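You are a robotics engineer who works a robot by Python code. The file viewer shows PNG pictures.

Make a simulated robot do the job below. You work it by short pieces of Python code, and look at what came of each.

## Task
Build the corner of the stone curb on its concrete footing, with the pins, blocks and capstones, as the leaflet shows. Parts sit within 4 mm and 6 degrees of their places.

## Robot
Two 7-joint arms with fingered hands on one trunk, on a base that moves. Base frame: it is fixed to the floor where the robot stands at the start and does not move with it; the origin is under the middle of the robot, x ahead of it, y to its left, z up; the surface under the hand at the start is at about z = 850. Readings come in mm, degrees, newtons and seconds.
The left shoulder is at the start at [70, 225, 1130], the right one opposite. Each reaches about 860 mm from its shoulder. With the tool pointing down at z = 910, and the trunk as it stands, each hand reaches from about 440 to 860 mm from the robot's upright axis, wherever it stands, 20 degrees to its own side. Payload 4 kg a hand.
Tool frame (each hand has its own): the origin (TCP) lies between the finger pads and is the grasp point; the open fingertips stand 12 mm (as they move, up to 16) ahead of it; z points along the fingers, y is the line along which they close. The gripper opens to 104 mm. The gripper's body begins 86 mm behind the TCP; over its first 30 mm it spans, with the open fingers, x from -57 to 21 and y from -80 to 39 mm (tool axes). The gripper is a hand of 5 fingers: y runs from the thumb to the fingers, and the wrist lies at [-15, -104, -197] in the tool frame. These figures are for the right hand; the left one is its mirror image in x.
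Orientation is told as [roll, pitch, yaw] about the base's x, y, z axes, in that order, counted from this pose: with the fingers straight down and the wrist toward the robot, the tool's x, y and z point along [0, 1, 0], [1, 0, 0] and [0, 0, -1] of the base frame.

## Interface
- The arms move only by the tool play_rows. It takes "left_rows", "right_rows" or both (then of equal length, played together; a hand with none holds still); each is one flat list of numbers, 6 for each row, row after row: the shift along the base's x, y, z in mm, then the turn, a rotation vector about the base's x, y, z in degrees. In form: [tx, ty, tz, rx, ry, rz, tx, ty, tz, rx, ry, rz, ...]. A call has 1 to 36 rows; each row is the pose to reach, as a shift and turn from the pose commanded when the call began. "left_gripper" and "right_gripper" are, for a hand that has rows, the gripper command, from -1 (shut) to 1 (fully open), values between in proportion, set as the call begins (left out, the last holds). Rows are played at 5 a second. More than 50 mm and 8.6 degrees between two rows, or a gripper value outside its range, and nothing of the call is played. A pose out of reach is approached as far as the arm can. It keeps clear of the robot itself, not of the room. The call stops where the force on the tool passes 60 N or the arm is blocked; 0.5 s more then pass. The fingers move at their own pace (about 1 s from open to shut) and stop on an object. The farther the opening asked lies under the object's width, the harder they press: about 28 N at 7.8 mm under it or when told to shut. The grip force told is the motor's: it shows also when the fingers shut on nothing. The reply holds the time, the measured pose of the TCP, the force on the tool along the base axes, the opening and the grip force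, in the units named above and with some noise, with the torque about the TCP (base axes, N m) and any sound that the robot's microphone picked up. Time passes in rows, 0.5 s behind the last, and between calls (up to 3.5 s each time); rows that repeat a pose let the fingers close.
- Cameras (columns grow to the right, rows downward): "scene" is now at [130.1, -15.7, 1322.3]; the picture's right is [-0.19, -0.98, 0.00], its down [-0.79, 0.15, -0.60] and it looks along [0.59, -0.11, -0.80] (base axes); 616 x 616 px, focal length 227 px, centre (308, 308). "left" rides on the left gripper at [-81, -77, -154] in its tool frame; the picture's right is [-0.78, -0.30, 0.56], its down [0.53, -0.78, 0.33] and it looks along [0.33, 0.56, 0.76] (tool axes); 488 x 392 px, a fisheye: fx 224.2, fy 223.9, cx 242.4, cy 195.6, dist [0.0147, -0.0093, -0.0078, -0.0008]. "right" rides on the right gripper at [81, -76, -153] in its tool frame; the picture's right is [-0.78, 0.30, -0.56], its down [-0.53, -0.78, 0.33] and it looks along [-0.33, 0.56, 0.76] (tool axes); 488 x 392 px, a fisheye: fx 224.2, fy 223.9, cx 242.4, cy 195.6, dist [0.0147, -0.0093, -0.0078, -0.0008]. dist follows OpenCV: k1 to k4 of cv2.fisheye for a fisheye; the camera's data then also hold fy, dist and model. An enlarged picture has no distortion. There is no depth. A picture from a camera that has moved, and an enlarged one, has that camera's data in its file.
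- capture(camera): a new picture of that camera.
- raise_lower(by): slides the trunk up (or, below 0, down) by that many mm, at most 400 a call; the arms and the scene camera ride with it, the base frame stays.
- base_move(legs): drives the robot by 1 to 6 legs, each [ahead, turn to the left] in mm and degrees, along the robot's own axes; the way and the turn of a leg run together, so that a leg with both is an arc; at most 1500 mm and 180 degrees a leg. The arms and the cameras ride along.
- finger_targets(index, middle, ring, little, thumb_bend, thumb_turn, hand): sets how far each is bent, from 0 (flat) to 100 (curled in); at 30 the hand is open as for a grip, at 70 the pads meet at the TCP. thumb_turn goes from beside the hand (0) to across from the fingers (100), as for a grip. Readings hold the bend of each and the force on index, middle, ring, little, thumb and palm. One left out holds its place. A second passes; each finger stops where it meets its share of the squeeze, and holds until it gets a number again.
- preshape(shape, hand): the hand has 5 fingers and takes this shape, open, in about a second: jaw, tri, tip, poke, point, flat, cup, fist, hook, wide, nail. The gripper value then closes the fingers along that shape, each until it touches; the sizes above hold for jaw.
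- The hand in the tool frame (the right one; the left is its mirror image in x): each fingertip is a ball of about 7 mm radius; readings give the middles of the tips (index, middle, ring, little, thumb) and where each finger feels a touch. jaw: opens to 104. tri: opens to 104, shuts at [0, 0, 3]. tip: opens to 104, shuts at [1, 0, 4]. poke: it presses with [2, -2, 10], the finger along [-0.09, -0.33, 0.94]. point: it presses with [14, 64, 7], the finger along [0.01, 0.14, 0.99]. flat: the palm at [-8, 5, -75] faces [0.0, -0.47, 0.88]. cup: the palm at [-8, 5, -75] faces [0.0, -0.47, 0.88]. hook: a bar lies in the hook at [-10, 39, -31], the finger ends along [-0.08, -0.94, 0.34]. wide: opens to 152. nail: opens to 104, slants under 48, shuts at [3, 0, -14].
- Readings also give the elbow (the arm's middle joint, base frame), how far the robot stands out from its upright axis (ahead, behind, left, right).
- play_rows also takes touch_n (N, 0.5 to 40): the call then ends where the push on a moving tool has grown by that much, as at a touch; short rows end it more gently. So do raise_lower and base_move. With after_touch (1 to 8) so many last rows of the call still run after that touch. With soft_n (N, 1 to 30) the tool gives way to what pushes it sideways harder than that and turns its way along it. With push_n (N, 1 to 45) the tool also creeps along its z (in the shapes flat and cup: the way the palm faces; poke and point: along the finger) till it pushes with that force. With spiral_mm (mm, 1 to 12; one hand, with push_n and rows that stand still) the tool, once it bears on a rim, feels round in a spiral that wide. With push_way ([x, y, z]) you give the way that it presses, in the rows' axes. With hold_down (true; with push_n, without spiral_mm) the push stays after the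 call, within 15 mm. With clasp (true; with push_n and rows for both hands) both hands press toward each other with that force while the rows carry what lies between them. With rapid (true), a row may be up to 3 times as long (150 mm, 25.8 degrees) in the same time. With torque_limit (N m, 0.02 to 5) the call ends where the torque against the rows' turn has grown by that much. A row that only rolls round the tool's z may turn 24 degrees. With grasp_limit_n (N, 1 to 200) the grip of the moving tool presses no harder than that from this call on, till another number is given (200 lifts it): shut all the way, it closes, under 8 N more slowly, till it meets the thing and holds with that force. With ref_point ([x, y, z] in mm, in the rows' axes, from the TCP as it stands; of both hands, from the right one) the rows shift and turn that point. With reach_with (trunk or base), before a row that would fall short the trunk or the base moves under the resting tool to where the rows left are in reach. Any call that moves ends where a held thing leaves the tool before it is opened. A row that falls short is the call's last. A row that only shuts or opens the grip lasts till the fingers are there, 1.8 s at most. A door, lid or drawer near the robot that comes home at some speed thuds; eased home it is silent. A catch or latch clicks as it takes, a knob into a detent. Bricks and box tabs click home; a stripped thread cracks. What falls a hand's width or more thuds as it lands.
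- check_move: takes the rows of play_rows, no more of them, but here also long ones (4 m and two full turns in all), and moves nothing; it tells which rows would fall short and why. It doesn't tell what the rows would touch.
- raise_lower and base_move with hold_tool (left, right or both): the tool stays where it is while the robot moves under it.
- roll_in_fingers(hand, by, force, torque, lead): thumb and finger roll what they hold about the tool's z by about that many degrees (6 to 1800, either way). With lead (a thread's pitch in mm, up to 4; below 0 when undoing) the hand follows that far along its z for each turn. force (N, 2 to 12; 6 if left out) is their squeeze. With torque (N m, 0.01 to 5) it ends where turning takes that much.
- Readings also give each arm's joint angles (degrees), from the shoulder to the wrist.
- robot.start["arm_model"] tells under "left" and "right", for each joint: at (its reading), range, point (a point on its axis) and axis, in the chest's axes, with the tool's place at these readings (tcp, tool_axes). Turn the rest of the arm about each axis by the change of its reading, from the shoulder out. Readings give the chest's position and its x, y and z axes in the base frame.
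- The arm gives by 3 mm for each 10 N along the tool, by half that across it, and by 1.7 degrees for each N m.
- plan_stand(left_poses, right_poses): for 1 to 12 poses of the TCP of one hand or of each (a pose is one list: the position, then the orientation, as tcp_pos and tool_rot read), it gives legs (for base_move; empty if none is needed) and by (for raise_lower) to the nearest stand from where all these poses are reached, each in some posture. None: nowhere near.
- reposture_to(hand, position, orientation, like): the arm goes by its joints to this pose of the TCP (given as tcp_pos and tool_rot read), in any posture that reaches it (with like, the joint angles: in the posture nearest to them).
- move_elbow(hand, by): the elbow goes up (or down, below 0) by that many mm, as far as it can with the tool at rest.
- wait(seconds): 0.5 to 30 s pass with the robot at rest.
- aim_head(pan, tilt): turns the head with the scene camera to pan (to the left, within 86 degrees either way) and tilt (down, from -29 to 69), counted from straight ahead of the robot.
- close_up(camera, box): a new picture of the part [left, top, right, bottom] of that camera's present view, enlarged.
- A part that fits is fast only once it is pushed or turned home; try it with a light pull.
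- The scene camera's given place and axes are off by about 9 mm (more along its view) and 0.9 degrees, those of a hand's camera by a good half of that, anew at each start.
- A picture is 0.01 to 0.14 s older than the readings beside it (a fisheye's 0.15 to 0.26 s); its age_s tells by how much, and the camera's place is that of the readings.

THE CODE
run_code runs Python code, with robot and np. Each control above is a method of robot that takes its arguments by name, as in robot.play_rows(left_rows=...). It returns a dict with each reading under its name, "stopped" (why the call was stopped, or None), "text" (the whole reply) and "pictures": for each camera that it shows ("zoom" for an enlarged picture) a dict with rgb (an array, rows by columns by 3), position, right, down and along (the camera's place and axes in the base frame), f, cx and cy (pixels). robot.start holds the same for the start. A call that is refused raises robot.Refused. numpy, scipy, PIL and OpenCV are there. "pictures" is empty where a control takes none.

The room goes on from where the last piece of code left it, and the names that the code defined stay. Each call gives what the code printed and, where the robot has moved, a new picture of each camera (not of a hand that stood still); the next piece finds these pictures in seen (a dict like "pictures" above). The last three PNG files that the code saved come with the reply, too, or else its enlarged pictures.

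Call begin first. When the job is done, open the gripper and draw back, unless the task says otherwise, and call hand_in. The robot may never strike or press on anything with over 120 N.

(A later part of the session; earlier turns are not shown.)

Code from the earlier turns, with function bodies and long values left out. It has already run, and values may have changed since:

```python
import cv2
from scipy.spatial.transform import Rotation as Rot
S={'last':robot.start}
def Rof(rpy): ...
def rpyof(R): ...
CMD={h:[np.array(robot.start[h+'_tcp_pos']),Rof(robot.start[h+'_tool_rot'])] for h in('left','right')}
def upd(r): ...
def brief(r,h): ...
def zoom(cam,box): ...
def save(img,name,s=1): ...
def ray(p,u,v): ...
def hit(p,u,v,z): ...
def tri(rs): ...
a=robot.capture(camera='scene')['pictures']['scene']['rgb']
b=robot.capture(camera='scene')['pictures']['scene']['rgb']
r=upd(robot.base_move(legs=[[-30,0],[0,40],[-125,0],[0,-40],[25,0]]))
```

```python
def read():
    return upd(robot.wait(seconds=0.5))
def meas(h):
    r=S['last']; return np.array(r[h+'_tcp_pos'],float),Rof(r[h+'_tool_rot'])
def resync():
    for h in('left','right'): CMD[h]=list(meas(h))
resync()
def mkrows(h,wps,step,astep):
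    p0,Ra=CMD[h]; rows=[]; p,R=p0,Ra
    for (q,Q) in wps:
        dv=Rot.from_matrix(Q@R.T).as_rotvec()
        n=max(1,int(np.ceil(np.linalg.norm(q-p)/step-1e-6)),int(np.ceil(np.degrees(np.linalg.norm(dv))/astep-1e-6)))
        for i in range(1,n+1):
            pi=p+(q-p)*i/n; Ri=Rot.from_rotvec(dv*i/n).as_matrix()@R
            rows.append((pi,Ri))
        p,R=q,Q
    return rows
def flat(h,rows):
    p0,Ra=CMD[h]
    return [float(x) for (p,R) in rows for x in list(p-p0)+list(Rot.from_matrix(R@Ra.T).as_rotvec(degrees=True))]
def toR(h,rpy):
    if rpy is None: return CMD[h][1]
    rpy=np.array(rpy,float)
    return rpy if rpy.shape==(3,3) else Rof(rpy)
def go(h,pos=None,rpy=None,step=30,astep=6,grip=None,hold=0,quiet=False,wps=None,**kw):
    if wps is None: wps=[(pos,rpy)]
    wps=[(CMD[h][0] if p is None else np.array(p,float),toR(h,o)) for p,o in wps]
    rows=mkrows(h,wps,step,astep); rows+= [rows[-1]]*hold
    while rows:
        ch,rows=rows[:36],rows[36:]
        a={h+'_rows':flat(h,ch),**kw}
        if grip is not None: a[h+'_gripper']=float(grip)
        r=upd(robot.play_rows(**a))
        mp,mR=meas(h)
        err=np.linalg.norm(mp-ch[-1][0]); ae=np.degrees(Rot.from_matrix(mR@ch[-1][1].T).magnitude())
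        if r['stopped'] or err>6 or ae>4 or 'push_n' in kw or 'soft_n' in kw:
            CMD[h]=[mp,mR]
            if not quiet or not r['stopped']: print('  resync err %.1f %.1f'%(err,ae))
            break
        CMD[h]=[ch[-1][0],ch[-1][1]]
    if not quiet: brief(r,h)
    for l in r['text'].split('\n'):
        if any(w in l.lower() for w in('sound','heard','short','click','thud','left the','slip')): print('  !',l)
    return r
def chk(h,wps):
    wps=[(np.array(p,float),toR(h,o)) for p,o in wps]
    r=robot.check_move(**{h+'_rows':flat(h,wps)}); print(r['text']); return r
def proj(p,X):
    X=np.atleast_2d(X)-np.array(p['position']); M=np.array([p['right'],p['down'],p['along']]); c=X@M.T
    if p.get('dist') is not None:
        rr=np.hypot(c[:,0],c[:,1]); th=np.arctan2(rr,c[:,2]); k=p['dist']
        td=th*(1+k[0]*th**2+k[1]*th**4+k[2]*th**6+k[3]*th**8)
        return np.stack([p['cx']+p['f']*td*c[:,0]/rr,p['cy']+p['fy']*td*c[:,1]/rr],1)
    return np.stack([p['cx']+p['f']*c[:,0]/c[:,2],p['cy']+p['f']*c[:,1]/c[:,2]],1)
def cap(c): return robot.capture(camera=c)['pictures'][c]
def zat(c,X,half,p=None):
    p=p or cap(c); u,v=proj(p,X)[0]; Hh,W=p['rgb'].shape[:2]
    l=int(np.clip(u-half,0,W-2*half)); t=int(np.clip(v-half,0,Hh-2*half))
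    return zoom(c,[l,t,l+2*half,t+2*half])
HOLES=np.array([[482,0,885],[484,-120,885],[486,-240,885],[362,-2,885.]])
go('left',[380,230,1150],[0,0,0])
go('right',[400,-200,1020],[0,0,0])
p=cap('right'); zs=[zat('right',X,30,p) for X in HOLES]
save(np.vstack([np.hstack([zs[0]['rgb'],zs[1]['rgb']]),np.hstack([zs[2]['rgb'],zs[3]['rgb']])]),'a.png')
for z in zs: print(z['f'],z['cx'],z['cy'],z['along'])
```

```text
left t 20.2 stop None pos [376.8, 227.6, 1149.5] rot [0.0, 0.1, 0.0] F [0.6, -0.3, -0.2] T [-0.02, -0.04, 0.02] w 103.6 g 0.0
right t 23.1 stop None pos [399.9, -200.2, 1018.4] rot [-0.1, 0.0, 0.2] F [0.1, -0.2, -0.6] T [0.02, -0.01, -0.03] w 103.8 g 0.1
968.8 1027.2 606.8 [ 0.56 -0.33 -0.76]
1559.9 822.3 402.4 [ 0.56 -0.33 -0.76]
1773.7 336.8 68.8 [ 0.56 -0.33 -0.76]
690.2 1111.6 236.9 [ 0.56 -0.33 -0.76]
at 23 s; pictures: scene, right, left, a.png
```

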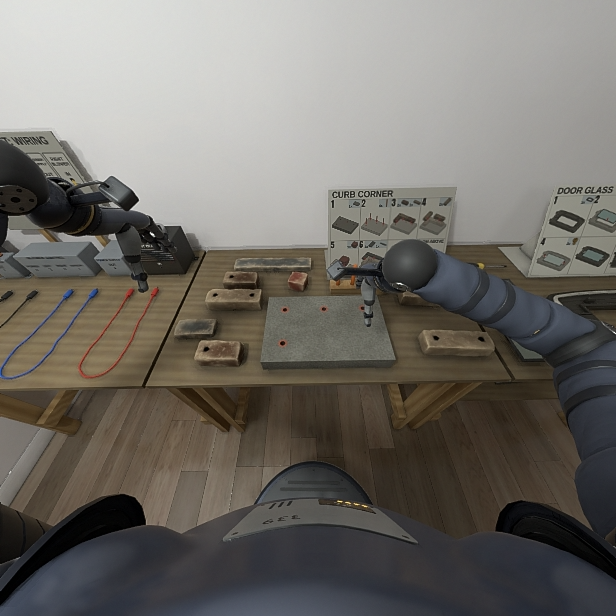

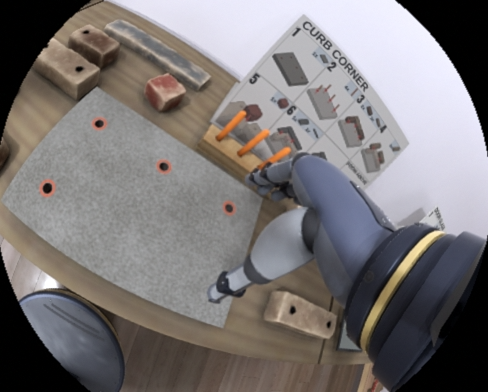

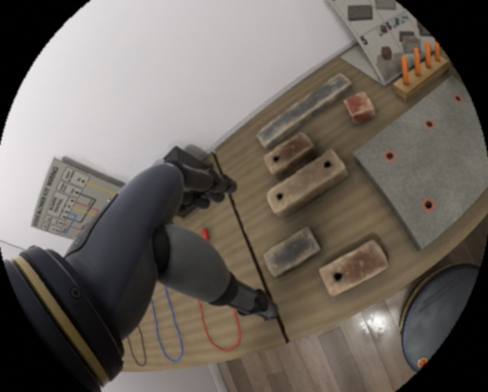

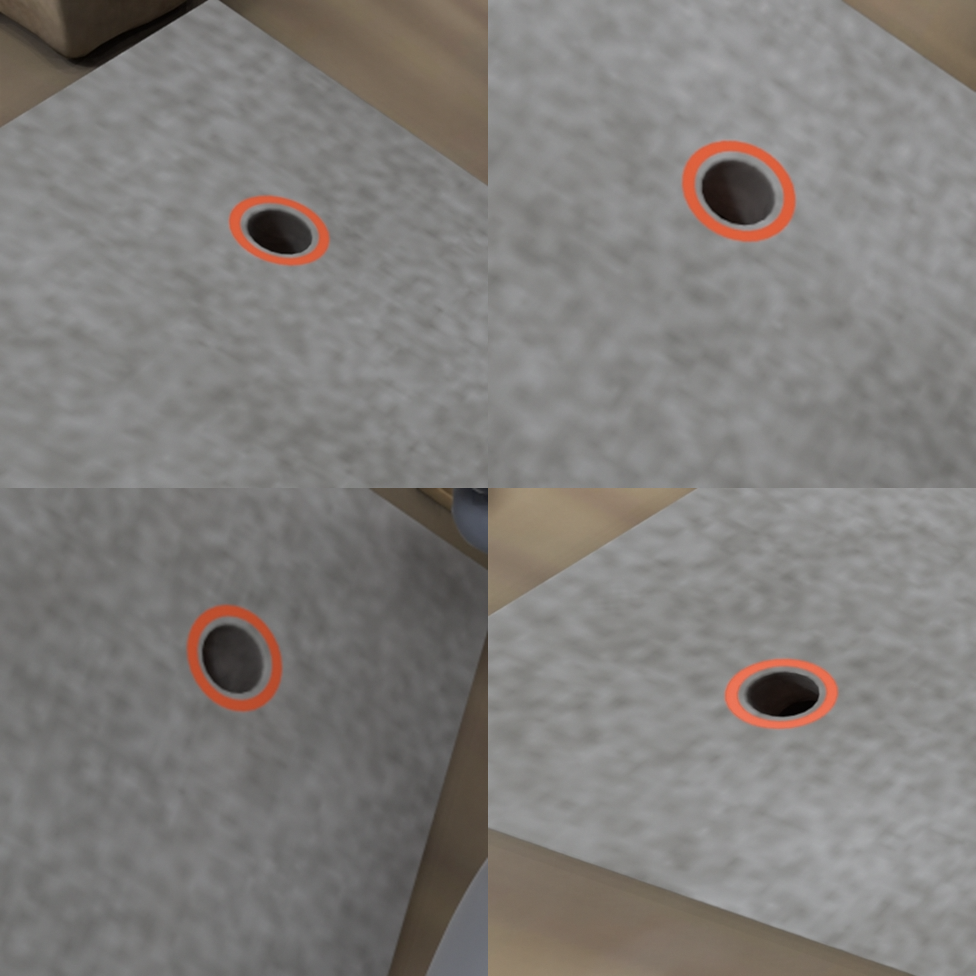

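```python
def ring(z,X):
    im=z['rgb'].astype(float); m=((im[...,0]-0.5*(im[...,1]+im[...,2]))/(im.sum(2)/3+10)>0.35)&(im[...,0]>70)
    cs,hi=cv2.findContours(m.astype(np.uint8),cv2.RETR_CCOMP,cv2.CHAIN_APPROX_NONE)
    best=None; uv=proj(z,X)[0]
    for i,c in enumerate(cs):
        if hi[0][i][3]!=-1 or hi[0][i][2]==-1 or len(c)<50: continue
        pts=np.array([hit(z,u,v,X[2]) for u,v in c[:,0,:].astype(float)])[:,:2]
        A=np.c_[2*pts,np.ones(len(pts))]; s=np.linalg.lstsq(A,(pts**2).sum(1),rcond=None)[0]; rad=np.sqrt(s[2]+s[0]**2+s[1]**2)
        res=np.std(np.linalg.norm(pts-s[:2],axis=1))
        if 9<rad<15 and res<0.4 and np.linalg.norm(s[:2]-X[:2])<45: best=(np.array([s[0],s[1],X[2]]),rad,res)
    return best
OBS=[]
def sight(c,half=26):
    read(); p=cap(c); n=[]
    for i,X in enumerate(HOLES):
        u,v=proj(p,X)[0]; Hh,W=p['rgb'].shape[:2]
        if not(8<u<W-8 and 8<v<Hh-8): continue
        if c!='scene' and np.hypot(u-242,v-196)>228: continue
        z=zat(c,X,half,p); b=ring(z,X)
        if b is None: continue
        M=np.array([z['right'],z['down'],z['along']]); U,_,Vt=np.linalg.svd(M); M=U@Vt
        d=M@(b[0]-z['position']); d/=np.linalg.norm(d)
        OBS.append(dict(c=c,i=i,o=np.array(z['position']),M=M,d=d,t=S['last']['time'])); n.append((i,b[0].round(1)[:2].tolist(),round(float(b[1]),2)))
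    print(c,n)
sight('right'); sight('left'); sight('scene')
for pos,o in [([420,-120,1000],[0,0,0]),([400,-120,1000],[0,0,-25]),([440,-180,1010],[0,0,25]),([440,-60,1020],[0,0,55]),([440,-60,1020],[0,0,80]),([420,-150,1030],[-20,0,20]),([400,-160,1030],[0,15,0]),([420,-160,1080],[0,-20,0]),([380,-260,1060],[15,0,0]),([400,-100,990],[0,0,10])]:
    go('right',pos,o); sight('right')
save(cap('scene')['rgb'],'a.png')
```

```text
right [(0, [492.8, 9.9], 11.1), (1, [495.5, -110.8], 11.05), (2, [498.1, -230.8], 11.04), (3, [372.0, 6.4], 11.06)]
left [(0, [485.0, 5.7], 11.51), (1, [489.4, -118.9], 11.51), (3, [360.6, 1.8], 11.5)]
scene [(0, [475.4, -9.9], 10.86), (1, [478.4, -128.5], 10.91), (3, [357.5, -11.4], 10.91)]
right t 25.7 stop None pos [420.4, -118.3, 1000.1] rot [-0.2, 0.1, 0.2] F [-0.1, 1.0, 0.3] T [-0.03, 0.01, -0.01] w 103.8 g 0.0
right [(0, [492.7, 10.0], 11.05), (1, [495.1, -109.8], 10.98), (3, [372.5, 6.9], 11.01)]
right t 27.5 stop None pos [400.2, -118.2, 999.1] rot [0.0, -0.3, -25.2] F [-0.9, -0.8, 0.2] T [0.0, -0.01, -0.03] w 103.8 g 0.1
right [(0, [491.2, 5.4], 11.05), (1, [494.1, -114.5], 11.02), (3, [371.2, 2.3], 10.97)]
right t 30.3 stop None pos [439.5, -179.0, 1011.2] rot [0.5, 0.0, 25.0] F [0.0, -1.1, -0.1] T [0.01, -0.02, -0.02] w 103.8 g 0.1
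right [(0, [492.5, 15.6], 11.12), (1, [494.9, -105.3], 11.04), (2, [497.4, -225.2], 11.01), (3, [371.7, 12.1], 11.1)]
right t 32.2 stop None pos [439.5, -57.6, 1020.0] rot [0.3, -0.2, 55.0] F [-0.1, 0.5, 0.7] T [-0.03, 0.01, 0.0] w 103.8 g 0.1
right [(0, [487.9, 19.2], 11.03), (2, [492.8, -219.8], 10.92), (3, [367.9, 16.2], 11.07)]
right t 34.0 stop None pos [439.6, -57.9, 1018.7] rot [0.1, 0.0, 80.0] F [0.5, 0.5, 0.8] T [0.0, 0.02, 0.01] w 103.8 g 0.1
right [(0, [482.9, 20.9], 10.99), (3, [363.4, 18.2], 11.06)]
right t 37.2 stop None pos [419.1, -148.1, 1028.7] rot [-19.9, -0.2, 20.1] F [-0.4, -0.4, -0.2] T [-0.05, 0.04, -0.01] w 103.8 g 0.2
right [(0, [493.9, 11.1], 11.13), (1, [496.6, -109.4], 11.04), (2, [499.3, -229.1], 11.02), (3, [373.0, 7.7], 11.08)]
right t 39.2 stop None pos [400.1, -159.9, 1027.9] rot [0.3, 14.9, 0.0] F [0.3, 0.0, -0.6] T [0.0, 0.02, 0.02] w 103.8 g 0.1
right [(0, [487.5, 8.9], 10.98), (1, [490.1, -110.5], 10.94), (2, [492.7, -229.3], 10.93), (3, [368.1, 5.8], 10.96)]
right t 41.3 stop None pos [418.8, -159.1, 1079.6] rot [0.2, -20.2, 0.1] F [-1.5, -0.4, 0.0] T [-0.01, -0.01, 0.01] w 103.8 g 0.0
right [(0, [498.7, 11.3], 11.24), (1, [501.5, -110.8], 11.17), (2, [504.4, -232.2], 11.16), (3, [376.4, 7.6], 11.21)]
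right t 43.3 stop None pos [379.7, -258.7, 1059.7] rot [15.1, -0.1, -0.3] F [0.3, -0.5, 0.5] T [0.01, -0.01, -0.02] w 103.8 g 0.1
right [(0, [493.4, 14.1], 11.1), (1, [495.9, -106.7], 11.04), (2, [498.4, -227.0], 11.05), (3, [372.7, 10.5], 11.08)]
right t 45.5 stop None pos [399.4, -99.2, 989.0] rot [0.0, -0.3, 10.0] F [-0.8, -0.7, 0.3] T [0.04, -0.02, 0.04] w 103.8 g 0.0
right [(0, [491.4, 11.9], 11.04), (1, [493.6, -107.4], 10.93), (3, [371.5, 8.6], 11.01)]
at 46 s; pictures: scene, right, a.png
```

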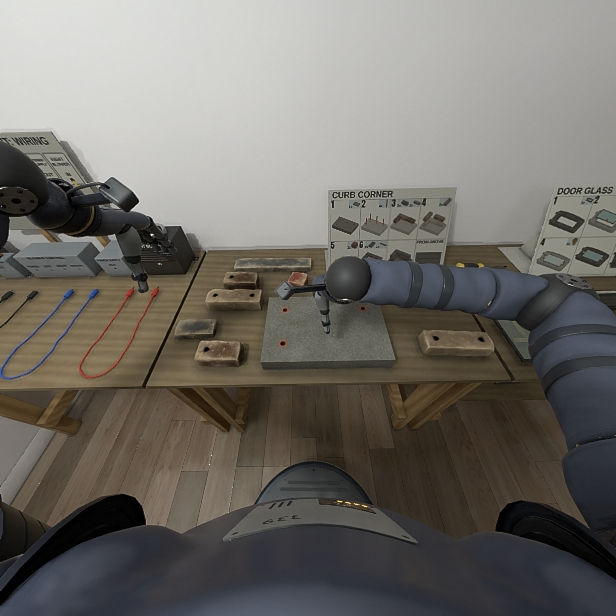

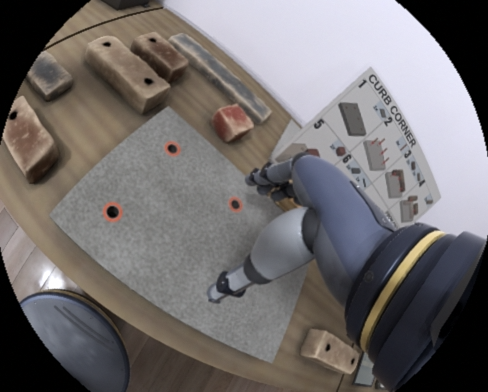

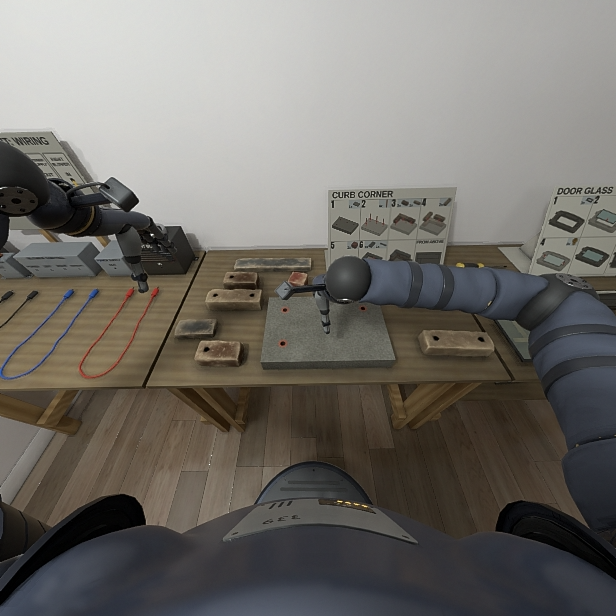

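```python
go('right',[380,-430,1100],[0,0,0])
for pos,o in [([400,60,1020],[0,0,0]),([420,-60,1000],[0,0,0]),([400,-60,1000],[0,0,25]),([440,0,1010],[0,0,-25]),([440,-40,1020],[0,0,-55]),([440,-80,1020],[0,0,-80]),([420,0,1030],[20,0,-20]),([400,20,1030],[0,15,0]),([420,20,1080],[0,-20,0]),([380,80,1060],[-15,0,0]),([420,40,990],[0,0,-10])]:
    go('left',pos,o); sight('left')
go('left',[380,260,1100],[0,0,0])
for pan,tilt in [(0,50),(-30,50),(30,50),(0,30),(0,68),(-5,45)]:
    upd(robot.aim_head(pan=pan,tilt=tilt)); sight('scene',20)
from scipy.optimize import least_squares
CAMS=['right','left','scene']
def resid(x,obs):
    X=x[:12].reshape(4,3); out=[]
    for ob in obs:
        e=x[12+6*CAMS.index(ob['c']):][:6]
        o=ob['o']+ob['M'].T@e[:3]; d=ob['M'].T@(Rot.from_rotvec(np.radians(e[3:])).as_matrix()@ob['d'])
        out+=list(np.cross(X[ob['i']]-o,d)*(0.5 if ob['c']=='scene' else 1))
    for k,c in enumerate(CAMS):
        e=x[12+6*k:][:6]; out+=list(e[:3]/8*0.4)+list(e[3:]/0.8*0.4)
    return np.array(out)
sol=least_squares(resid,np.r_[HOLES.ravel(),np.zeros(18)],args=(OBS,),loss='soft_l1')
x=sol.x; print(x[:12].reshape(4,3)); print(x[12:].reshape(3,6))
rr=np.linalg.norm(resid(x,OBS)[:3*len(OBS)].reshape(-1,3),axis=1)
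for c in CAMS: print(c,np.array([r for r,o in zip(rr,OBS) if o['c']==c]))
```

```text
right t 48.8 stop None pos [378.9, -429.2, 1099.2] rot [0.4, -0.2, 0.1] F [0.0, 0.2, -0.3] T [0.03, 0.02, -0.01] w 103.8 g 0.1
left t 51.0 stop None pos [397.7, 59.6, 1019.0] rot [0.0, 0.2, 0.1] F [0.2, 0.1, -0.8] T [-0.01, 0.0, 0.02] w 103.6 g 0.1
left [(0, [482.0, 12.7], 11.55), (1, [486.8, -112.2], 11.56), (2, [491.5, -237.8], 11.65), (3, [357.2, 8.3], 11.48)]
left t 53.0 stop None pos [416.7, -60.3, 1000.8] rot [0.0, 0.2, 0.1] F [0.1, -0.5, 0.1] T [0.0, 0.02, 0.01] w 103.6 g 0.0
left [(0, [481.0, 19.1], 11.59), (1, [485.6, -106.2], 11.62), (2, [490.2, -232.1], 11.7)]
left t 54.9 stop None pos [398.9, -61.1, 999.0] rot [0.0, -0.4, 25.3] F [-0.2, -1.3, -0.2] T [0.01, 0.03, -0.02] w 103.6 g 0.2
left [(0, [480.1, 17.4], 11.6), (1, [484.2, -107.8], 11.59), (2, [488.4, -233.4], 11.66)]
left t 57.6 stop None pos [439.1, -0.9, 1010.4] rot [0.0, -0.4, -25.0] F [-0.2, 0.7, 0.3] T [0.01, -0.03, -0.04] w 103.6 g 0.1
left [(0, [481.4, 15.6], 11.53), (1, [486.3, -109.4], 11.54), (2, [491.2, -235.3], 11.66), (3, [356.6, 11.3], 11.5)]
left t 59.4 stop None pos [438.2, -40.8, 1019.6] rot [-0.1, -0.2, -55.1] F [0.3, -0.1, -0.3] T [-0.02, -0.01, 0.0] w 103.6 g 0.0
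left [(1, [488.5, -109.6], 11.51), (2, [493.2, -235.0], 11.6), (3, [359.5, 11.0], 11.5)]
left t 61.4 stop None pos [437.5, -82.8, 1020.4] rot [-0.1, -0.1, -80.0] F [0.0, 0.5, -0.1] T [0.01, 0.03, 0.0] w 103.6 g 0.0
left [(0, [484.2, 16.2], 11.46), (1, [488.7, -108.4], 11.49), (2, [493.4, -233.8], 11.59), (3, [359.8, 12.0], 11.49)]
left t 64.5 stop None pos [418.3, -0.8, 1029.6] rot [19.7, -0.3, -20.0] F [0.0, -0.4, 0.0] T [0.01, 0.02, 0.01] w 103.6 g 0.1
left [(0, [483.6, 15.6], 11.54), (1, [488.0, -109.2], 11.6), (2, [492.7, -235.1], 11.69), (3, [358.7, 11.6], 11.48)]
left t 66.6 stop None pos [399.1, 18.2, 1031.1] rot [-0.3, 15.0, 0.2] F [0.1, 0.3, -0.5] T [-0.02, 0.01, 0.0] w 103.6 g 0.1
left [(0, [482.1, 14.2], 11.55), (1, [486.5, -110.8], 11.55), (2, [491.2, -236.1], 11.61), (3, [357.2, 9.6], 11.5)]
left t 68.8 stop None pos [417.8, 19.8, 1081.6] rot [-0.1, -20.2, 0.0] F [0.0, -0.3, 0.0] T [0.02, -0.01, -0.01] w 103.6 g 0.1
left [(0, [483.5, 14.1], 11.48), (1, [488.0, -110.0], 11.51), (2, [492.5, -234.8], 11.59), (3, [359.4, 10.0], 11.43)]
left t 70.7 stop None pos [378.6, 79.3, 1059.2] rot [-15.0, 0.2, 0.2] F [-0.2, -0.1, -0.8] T [-0.03, 0.0, 0.01] w 103.6 g 0.0
left [(0, [482.5, 10.1], 11.48), (1, [487.2, -114.1], 11.47), (2, [492.1, -238.8], 11.55), (3, [358.5, 5.8], 11.44)]
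left t 72.5 stop None pos [418.3, 40.3, 991.7] rot [0.0, -0.3, -9.8] F [-0.4, -0.2, -0.5] T [-0.03, 0.01, 0.02] w 103.6 g 0.1
left [(0, [484.3, 13.9], 11.7), (1, [489.1, -112.7], 11.74), (2, [494.1, -240.3], 11.84), (3, [357.8, 9.5], 11.62)]
left t 75.3 stop None pos [378.8, 259.2, 1100.1] rot [0.2, -0.1, 0.2] F [0.3, 0.1, -0.1] T [-0.04, -0.02, 0.04] w 103.6 g 0.1
scene [(0, [475.3, -10.1], 10.88), (1, [478.3, -128.7], 10.91), (2, [481.5, -248.1], 11.01), (3, [357.4, -11.5], 10.92)]
scene [(0, [466.8, -9.4], 10.79), (1, [469.3, -127.2], 10.8), (2, [471.8, -245.5], 10.88), (3, [350.0, -10.6], 10.85)]
scene [(0, [485.0, -7.8], 11.01), (1, [488.4, -127.6], 11.06), (2, [491.8, -248.2], 11.14), (3, [365.5, -9.4], 11.02)]
scene [(0, [482.3, -8.7], 10.94), (1, [484.2, -127.9], 10.96), (2, [486.1, -247.5], 11.03), (3, [363.7, -9.6], 10.98)]
scene [(0, [469.4, -9.6], 10.85), (1, [473.6, -127.9], 10.9), (2, [477.8, -247.2], 11.0), (3, [351.9, -11.7], 10.89)]
scene [(0, [475.6, -10.1], 10.88), (1, [478.2, -128.6], 10.9), (2, [480.9, -247.9], 10.98), (3, [357.7, -11.4], 10.92)]
[[ 480.06   10.53  896.01]
 [ 483.49 -109.29  895.76]
 [ 486.99 -229.19  895.4 ]
 [ 360.37    7.04  895.69]]
[[  2.07   3.96 -14.48  -0.09  -0.04  -0.3 ]
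 [ -1.25  -7.02   3.33  -0.57   0.24   0.64]
 [ -4.49  -5.67 -12.37   0.42  -1.24  -0.05]]
right [0.29 0.67 0.76 0.4  0.57 0.55 0.66 0.62 0.8  0.7  0.68 0.52 0.39 0.35 0.48 0.12 0.4  0.58 0.35 0.19 0.29 0.5  0.27 0.68 0.96 1.14 1.08 0.59 0.71
 0.69 0.66 0.6  0.44 0.38 0.55 0.63 1.13 0.35]
left [0.42 0.69 0.58 0.9  0.66 0.53 0.5  0.98 0.79 0.46 0.73 0.61 0.57 0.88 0.72 0.76 0.94 0.64 0.08 0.71 0.28 0.14 0.26 0.36 1.6  1.18 0.6  1.21 0.97
 0.7  0.83 0.95 1.3  1.24 1.13 1.55 0.66 0.68 0.63 0.28 1.17 1.44 1.79 0.59]
scene [0.02 0.02 0.11 0.03 0.04 0.08 0.09 0.02 0.04 0.12 0.11 0.08 0.04 0.03 0.14 0.06 0.11 0.19 0.04 0.1  0.11 0.11 0.09 0.03 0.03 0.07 0.11]
at 86 s; pictures: scene, right, left, 248_zoom.png, 249_zoom.png, 250_zoom.png
```

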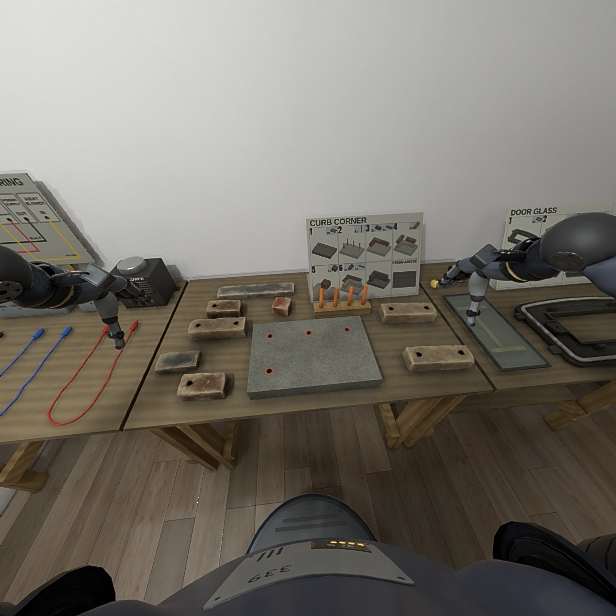

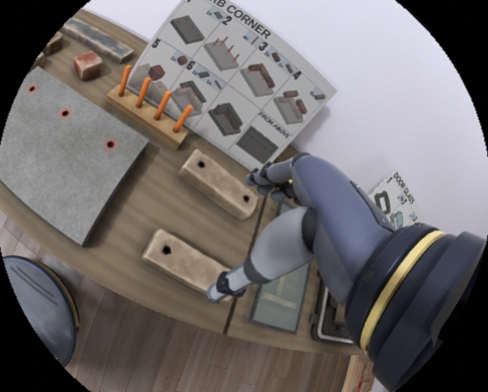

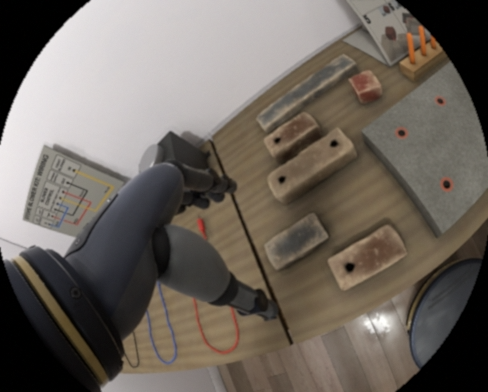

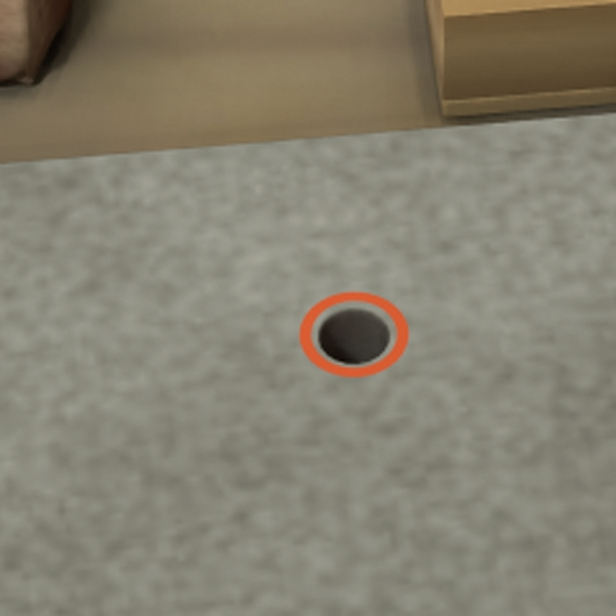

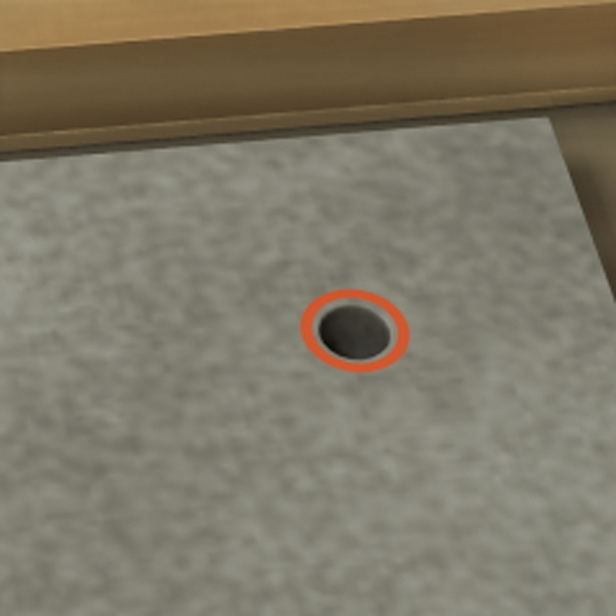

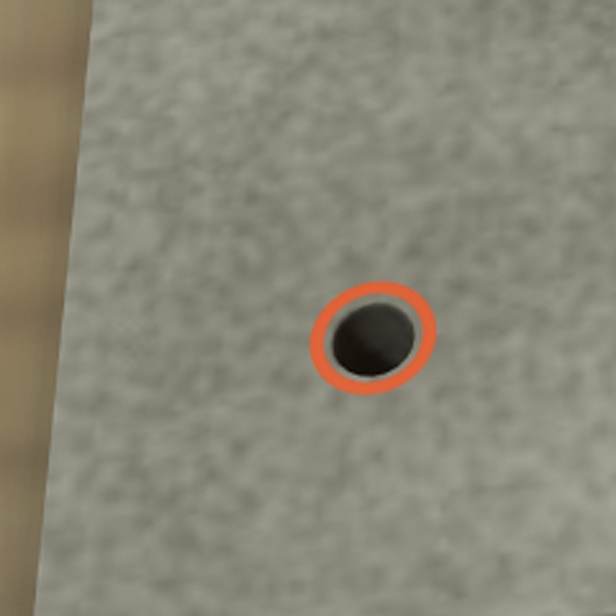

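```python
def resid2(x,obs):
    X=x[:12].reshape(4,3); out=[]
    for ob in obs:
        k=CAMS.index(ob['c']); e=x[12+6*k:][:6]; dd=ob['d'].copy()
        th=np.arccos(dd[2]); ph=np.arctan2(dd[1],dd[0]); th*=1+x[30+k]/100
        dd=np.array([np.sin(th)*np.cos(ph),np.sin(th)*np.sin(ph),np.cos(th)])
        o=ob['o']+ob['M'].T@e[:3]; d=ob['M'].T@(Rot.from_rotvec(np.radians(e[3:])).as_matrix()@dd)
        if k<2: o=o+x[33+3*k:36+3*k]
        out+=list(np.cross(X[ob['i']]-o,d))
    for k,c in enumerate(CAMS):
        e=x[12+6*k:][:6]; out+=list(e[:3]/8*0.3)+list(e[3:]/0.8*0.3)
    out+=list(x[30:33]*0.3)+list(x[33:39]*0.3)
    return np.array(out)
s2=least_squares(resid2,np.r_[x,np.zeros(9)],args=(OBS,))
y=s2.x; print(y[:12].reshape(4,3)); print(y[12:30].reshape(3,6)); print(y[30:])
rr=np.linalg.norm(resid2(y,OBS)[:3*len(OBS)].reshape(-1,3),axis=1)
for c in CAMS: print(c,np.array([r for r,o in zip(rr,OBS) if o['c']==c]))
```

```text
[[ 479.55   10.49  896.7 ]
 [ 483.11 -109.35  896.3 ]
 [ 486.66 -229.29  895.93]
 [ 359.88    6.93  896.44]]
[[  2.54   3.77 -14.42  -0.05  -0.02  -0.29]
 [  0.21  -6.84   4.98  -0.63   0.08   0.66]
 [ -4.35  -5.44  -9.69   0.45  -1.26  -0.05]]
[ 0.19  0.39  0.42 -0.65 -0.05 -0.31 -0.22 -0.11  1.6 ]
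right [0.31 0.69 0.78 0.46 0.56 0.5  0.67 0.48 0.65 0.62 0.71 0.5  0.31 0.34 0.41 0.2  0.42 0.44 0.18 0.53 0.62 0.8  0.54 0.48 0.82 1.   0.84 0.53 0.7
 0.67 0.78 0.5  0.27 0.16 0.37 0.6  1.12 0.32]
left [0.41 0.7  0.53 0.87 0.68 0.59 0.44 0.99 0.73 0.44 0.71 0.61 0.61 0.86 0.74 0.85 0.87 0.56 0.13 0.68 0.53 0.19 0.25 0.39 1.27 0.87 0.62 1.04 0.89
 0.52 0.47 0.78 1.33 1.4  1.34 1.4  0.71 0.73 0.75 0.45 1.21 1.42 1.68 0.7 ]
scene [0.05 0.05 0.16 0.08 0.03 0.05 0.12 0.08 0.07 0.14 0.17 0.09 0.05 0.08 0.3  0.16 0.16 0.2  0.09 0.17 0.14 0.12 0.14 0.08 0.05 0.03 0.12]
at 86 s; pictures: none, as the robot has not moved
```

```python
ERR={c:x[12+6*k:18+6*k].copy() for k,c in enumerate(CAMS)}
HOLES=x[:12].reshape(4,3).copy(); ZF=895.7; HOLES[:,2]=ZF
def fix(p,c):
    M=np.array([p['right'],p['down'],p['along']]); U,_,Vt=np.linalg.svd(M); M=U@Vt
    e=ERR[c]; q=dict(p); q['position']=np.array(p['position'])+M.T@e[:3]
    M2=(M.T@Rot.from_rotvec(np.radians(e[3:])).as_matrix()).T
    q['right'],q['down'],q['along']=M2; q['cam']=c; return q
def cap(c): return fix(robot.capture(camera=c)['pictures'][c],c)
def zoom(cam,box): return fix(robot.close_up(camera=cam,box=[int(b) for b in box])['pictures']['zoom'],cam)
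def zpts(c,Xs,pad=4,p=None):
    p=p or cap(c); uv=proj(p,np.array(Xs,float)); lo=uv.min(0)-pad; hi=uv.max(0)+pad; half=int(np.ceil(max(hi-lo)/2)); m=(lo+hi)/2
    Hh,W=p['rgb'].shape[:2]; half=min(max(half,12),min(W,Hh)//2)
    l=int(np.clip(m[0]-half,0,W-2*half)); t=int(np.clip(m[1]-half,0,Hh-2*half))
    return zoom(c,[l,t,l+2*half,t+2*half])
def ortho(p,x0,x1,y0,y1,z,s=3,grid=20,lab=True):
    # picture: up = +x, left = +y
    xs=x1-np.arange(int((x1-x0)*s))/s; ys=y1-np.arange(int((y1-y0)*s))/s
    Y,X=np.meshgrid(ys,xs); uv=proj(p,np.c_[X.ravel(),Y.ravel(),np.full(X.size,z)]).reshape(*X.shape,2).astype(np.float32)
    im=cv2.remap(np.ascontiguousarray(p['rgb']),uv[...,0],uv[...,1],cv2.INTER_CUBIC)
    if grid:
        ov=im.copy()
        for gx in range(int(np.ceil(x0/grid))*grid,int(x1)+1,grid):
            v=int(round((x1-gx)*s)); cv2.line(ov,(0,v),(im.shape[1],v),(0,255,255),1)
        for gy in range(int(np.ceil(y0/grid))*grid,int(y1)+1,grid):
            u=int(round((y1-gy)*s)); cv2.line(ov,(u,0),(u,im.shape[0]),(0,255,255),1)
        im=cv2.addWeighted(ov,0.3,im,0.7,0)
        for gx in range(int(np.ceil(x0/grid))*grid,int(x1)+1,grid): cv2.putText(im,str(gx),(2,int((x1-gx)*s)-2),0,0.4,(255,255,0),1)
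        for gy in range(int(np.ceil(y0/grid))*grid,int(y1)+1,grid): cv2.putText(im,str(gy),(int((y1-gy)*s)+2,12),0,0.4,(255,255,0),1)
    return im
def top(c,x0,x1,y0,y1,z,s=3,grid=20):
    p=zpts(c,[[a,b,z] for a in(x0,x1) for b in(y0,y1)]); return ortho(p,x0,x1,y0,y1,z,s,grid),p
read()
a,pL=top('left',280,720,-60,360,896,2.2); save(a,'a.png')
a,pS=top('scene',280,720,-60,360,896,2.2); save(a,'b.png')
a,pR=top('right',280,720,-600,-100,896,2.2); save(a,'c.png')
```

```text
at 87 s; pictures: scene, a.png, b.png, c.png
```

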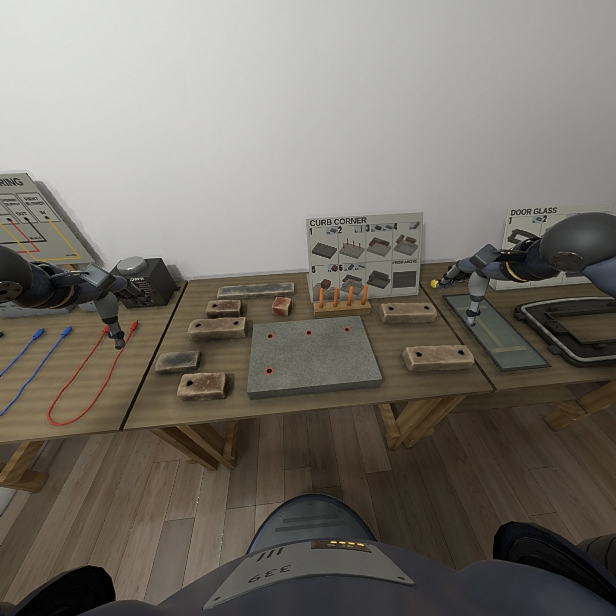

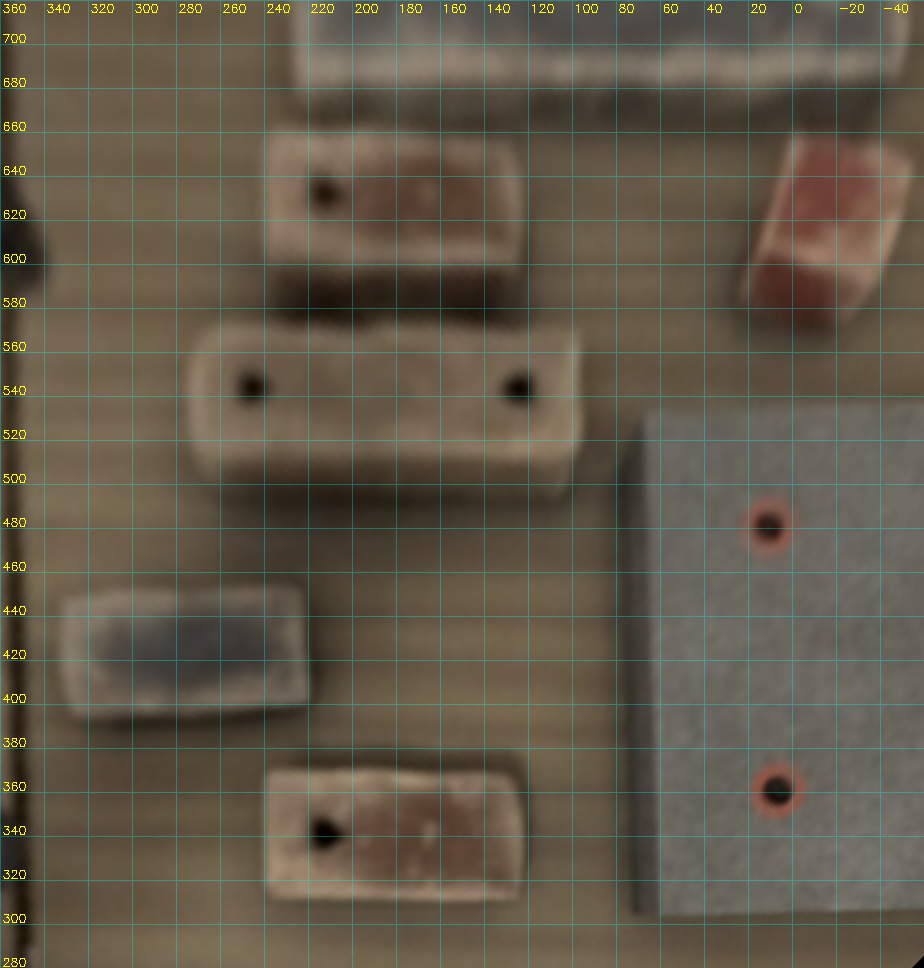

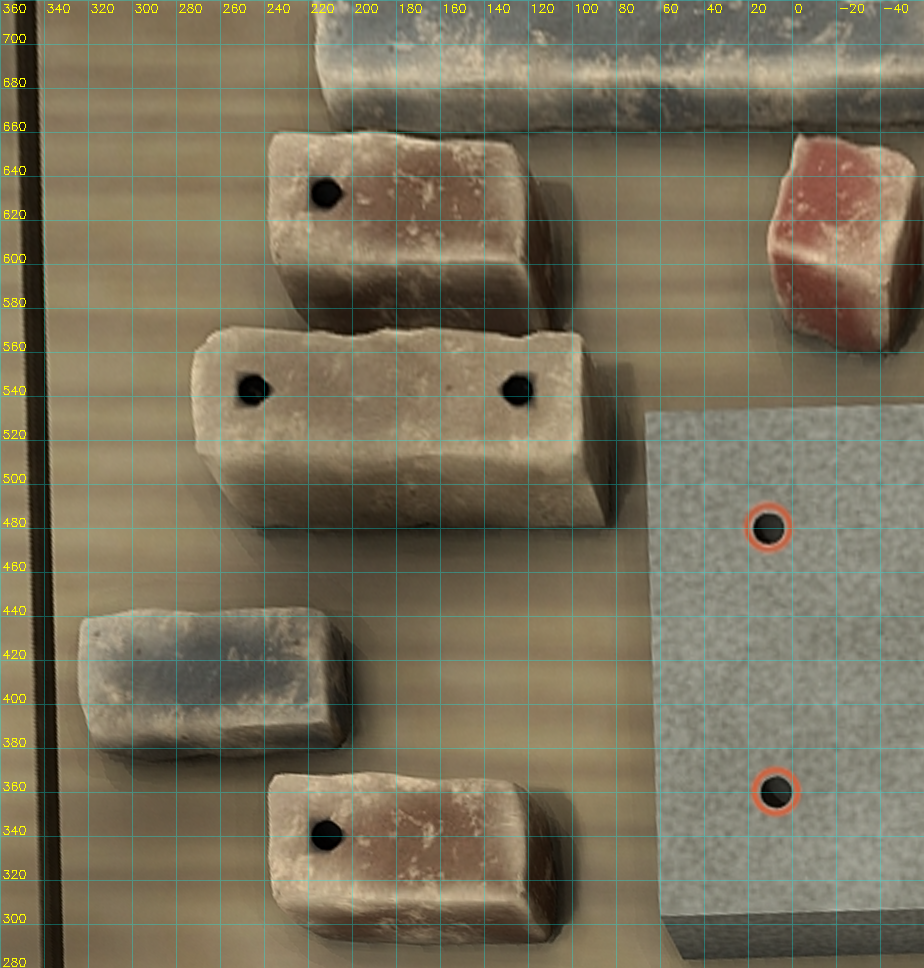

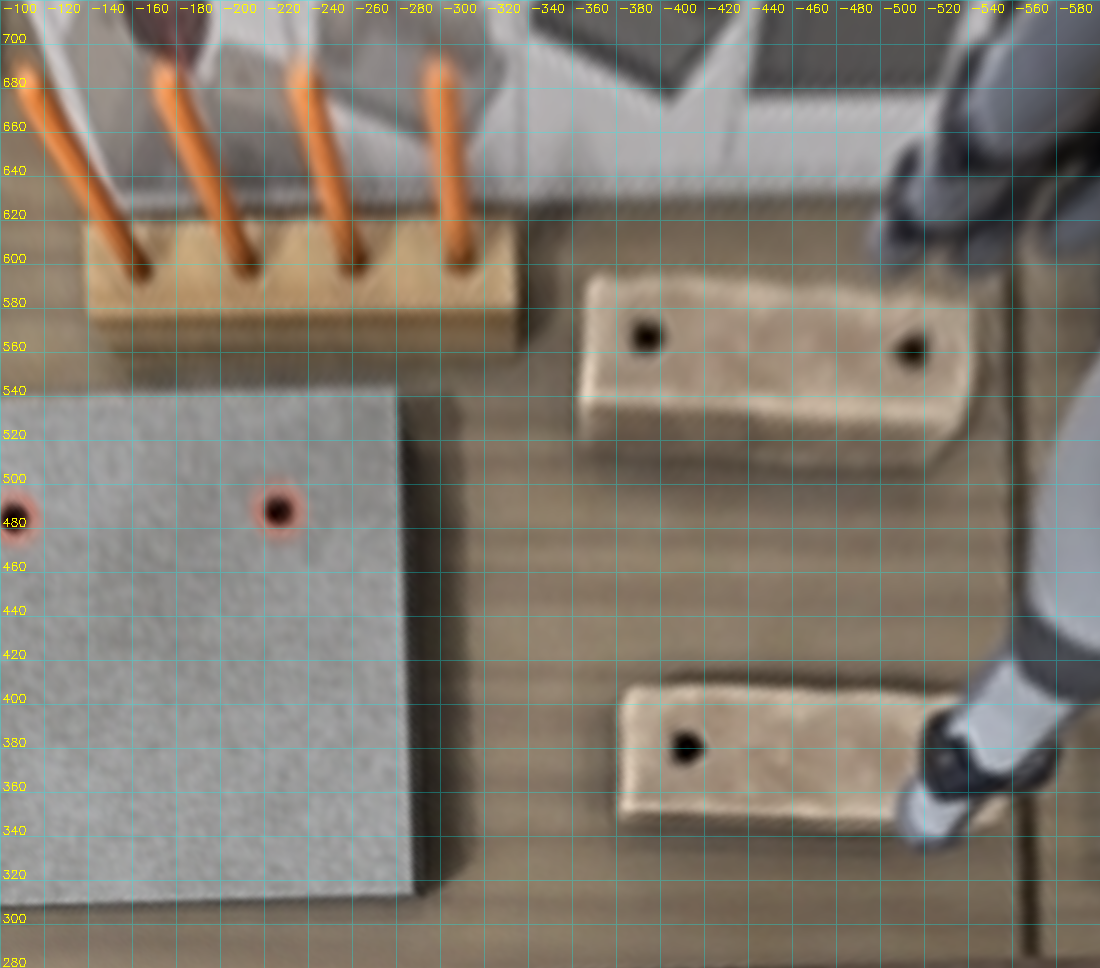

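```python
box=[[590,-140,890],[610,-335,890],[590,-140,975],[610,-335,975],[575,-140,850]]
z1=zpts('scene',box); z2=zpts('right',box); z3=zpts('left',box)
save(z1['rgb'],'a.png',1.5); save(z2['rgb'],'b.png',2); save(z3['rgb'],'c.png',2)
```

```text
at 87 s; pictures: a.png, b.png, c.png
```

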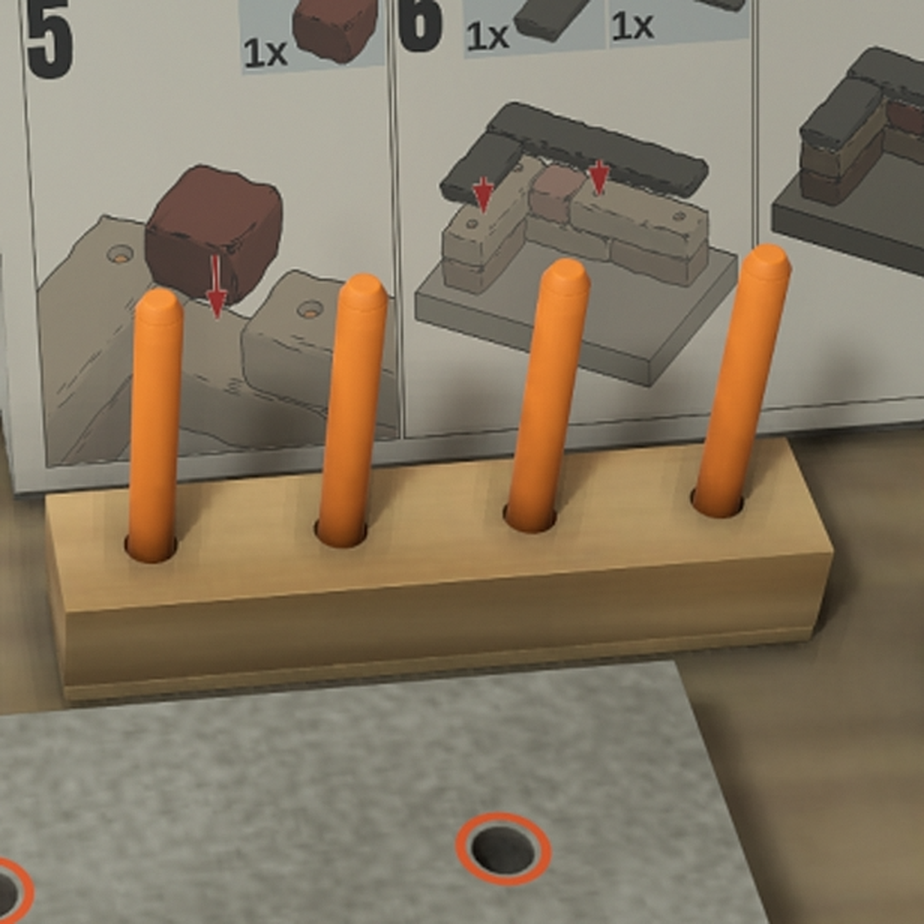

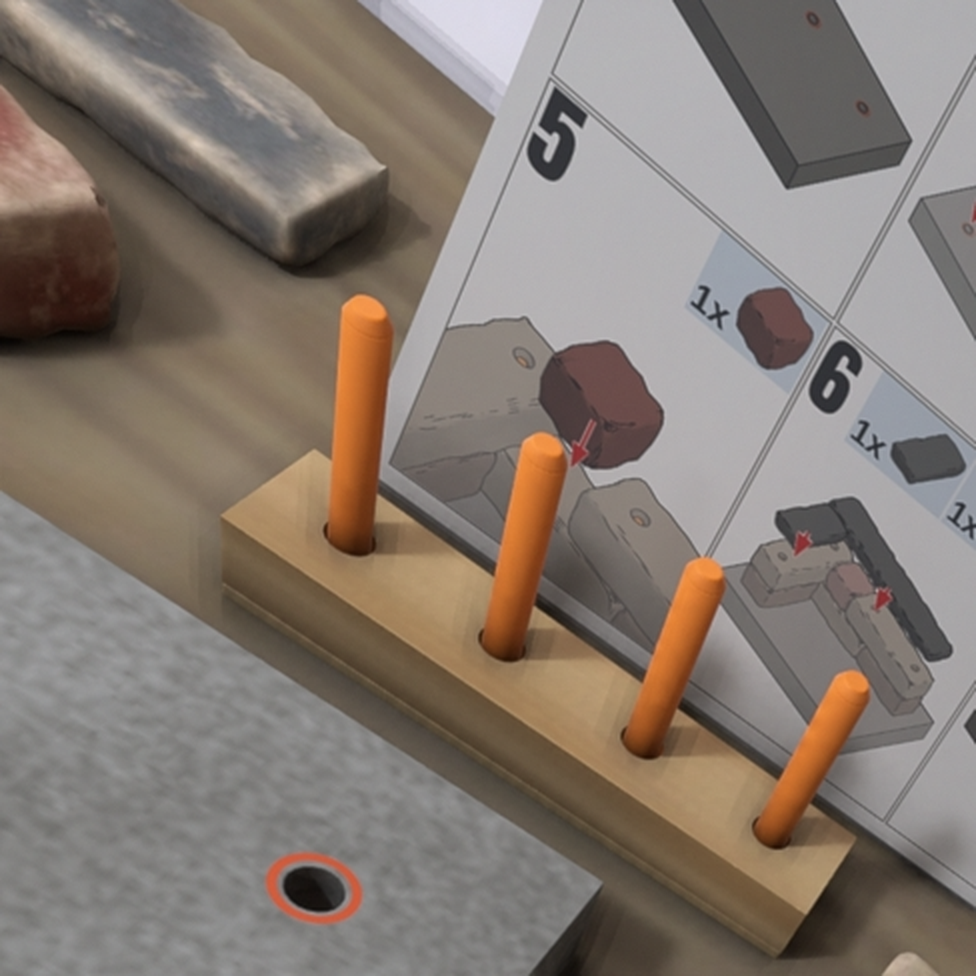

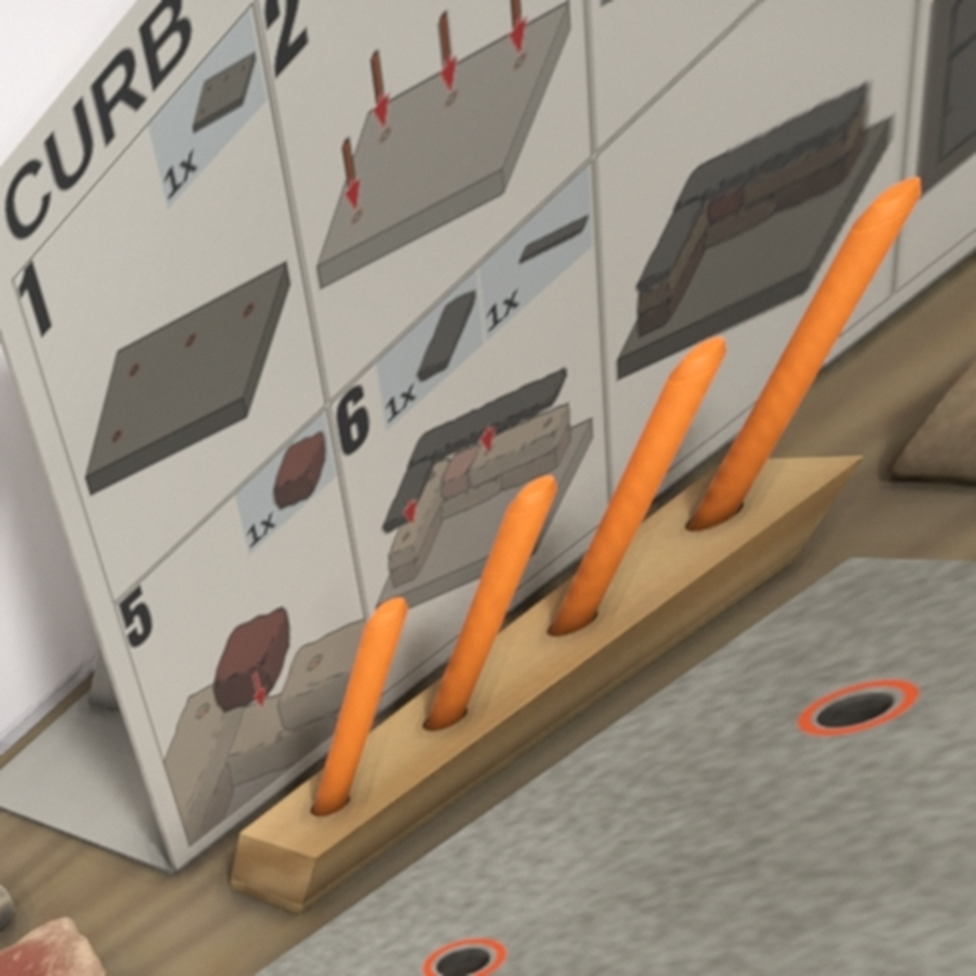

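```python
def T3(a,b,c=None):
    rs=[ray(z1,a[0]/1.5,a[1]/1.5),ray(z2,b[0]/2,b[1]/2)]+([ray(z3,c[0]/2,c[1]/2)] if c else [])
    X,e=tri(rs); return X,np.array(e)
PT=[]
for a,b,c in [((160,297),(364,306),(397,602)),((363,282),(541,443),(544,481)),((568,266),(705,569),(711,342)),((771,252),(852,680),(909,182))]:
    X,e=T3(a,b,c); PT.append(X); print('top',X,e)
for a,b,c in [((151,545),(349,537),(331,805)),((341,530),(502,642),(447,717)),((530,515),(643,740),(574,622)),((718,501),(772,831),(716,515))]:
    print('base',*T3(a,b,c))
print('rack corners',T3((66,611),(221,516),(315,855)),T3((833,549),(805,912),(862,457)),T3((65,703),(222,597),(300,912)))
print('leaflet bottom-left',tri([ray(z1,16/1.5,493/1.5),ray(z3,176/2,870/2)]))
pS=cap('scene'); pR=cap('right')
print('leaflet TL',tri([ray(pS,306,219),ray(pR,190,-25)]))
print('leaflet TR',tri([ray(pS,424,212),ray(pR,338,91)]))
print('leaflet BR',tri([ray(pS,418,296),ray(pR,262,176)]))
```

```text
top [ 602.35 -160.23  969.84] [0.57 1.23 1.2 ]
top [ 603.87 -209.56  969.56] [0.55 0.86 0.91]
top [ 606.13 -259.86  969.  ] [0.66 0.52 0.56]
top [ 606.74 -309.52  969.41] [0.83 0.91 0.87]
base [ 603.58 -160.1   885.94] [0.9  1.95 1.59]
base [ 604.98 -210.01  886.27] [0.92 2.1  1.47]
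base [ 606.76 -260.03  885.74] [0.86 2.18 1.66]
base [ 608.18 -310.04  885.45] [0.94 2.01 1.43]
rack corners (array([ 581.98, -136.09,  886.  ]), array([1.  , 1.17, 0.51])) (array([ 587.51, -334.93,  885.33]), array([0.88, 1.52, 1.35])) (array([ 580.92, -136.28,  852.81]), array([0.8 , 1.15, 0.44]))
leaflet bottom-left (array([ 657.81, -129.97,  854.45]), [np.float64(0.720909517095855), np.float64(0.7209095170957739)])
leaflet TL (array([ 752.26, -122.73, 1139.73]), [np.float64(1.5434940813911366), np.float64(1.5434940813910731)])
leaflet TR (array([ 808.99, -540.38, 1120.62]), [np.float64(0.3969791478444583), np.float64(0.39697914784434185)])
leaflet BR (array([ 706.96, -572.62,  821.28]), [np.float64(5.164375439993383), np.float64(5.1643754399932185)])
at 87 s; pictures: none, as the robot has not moved
```

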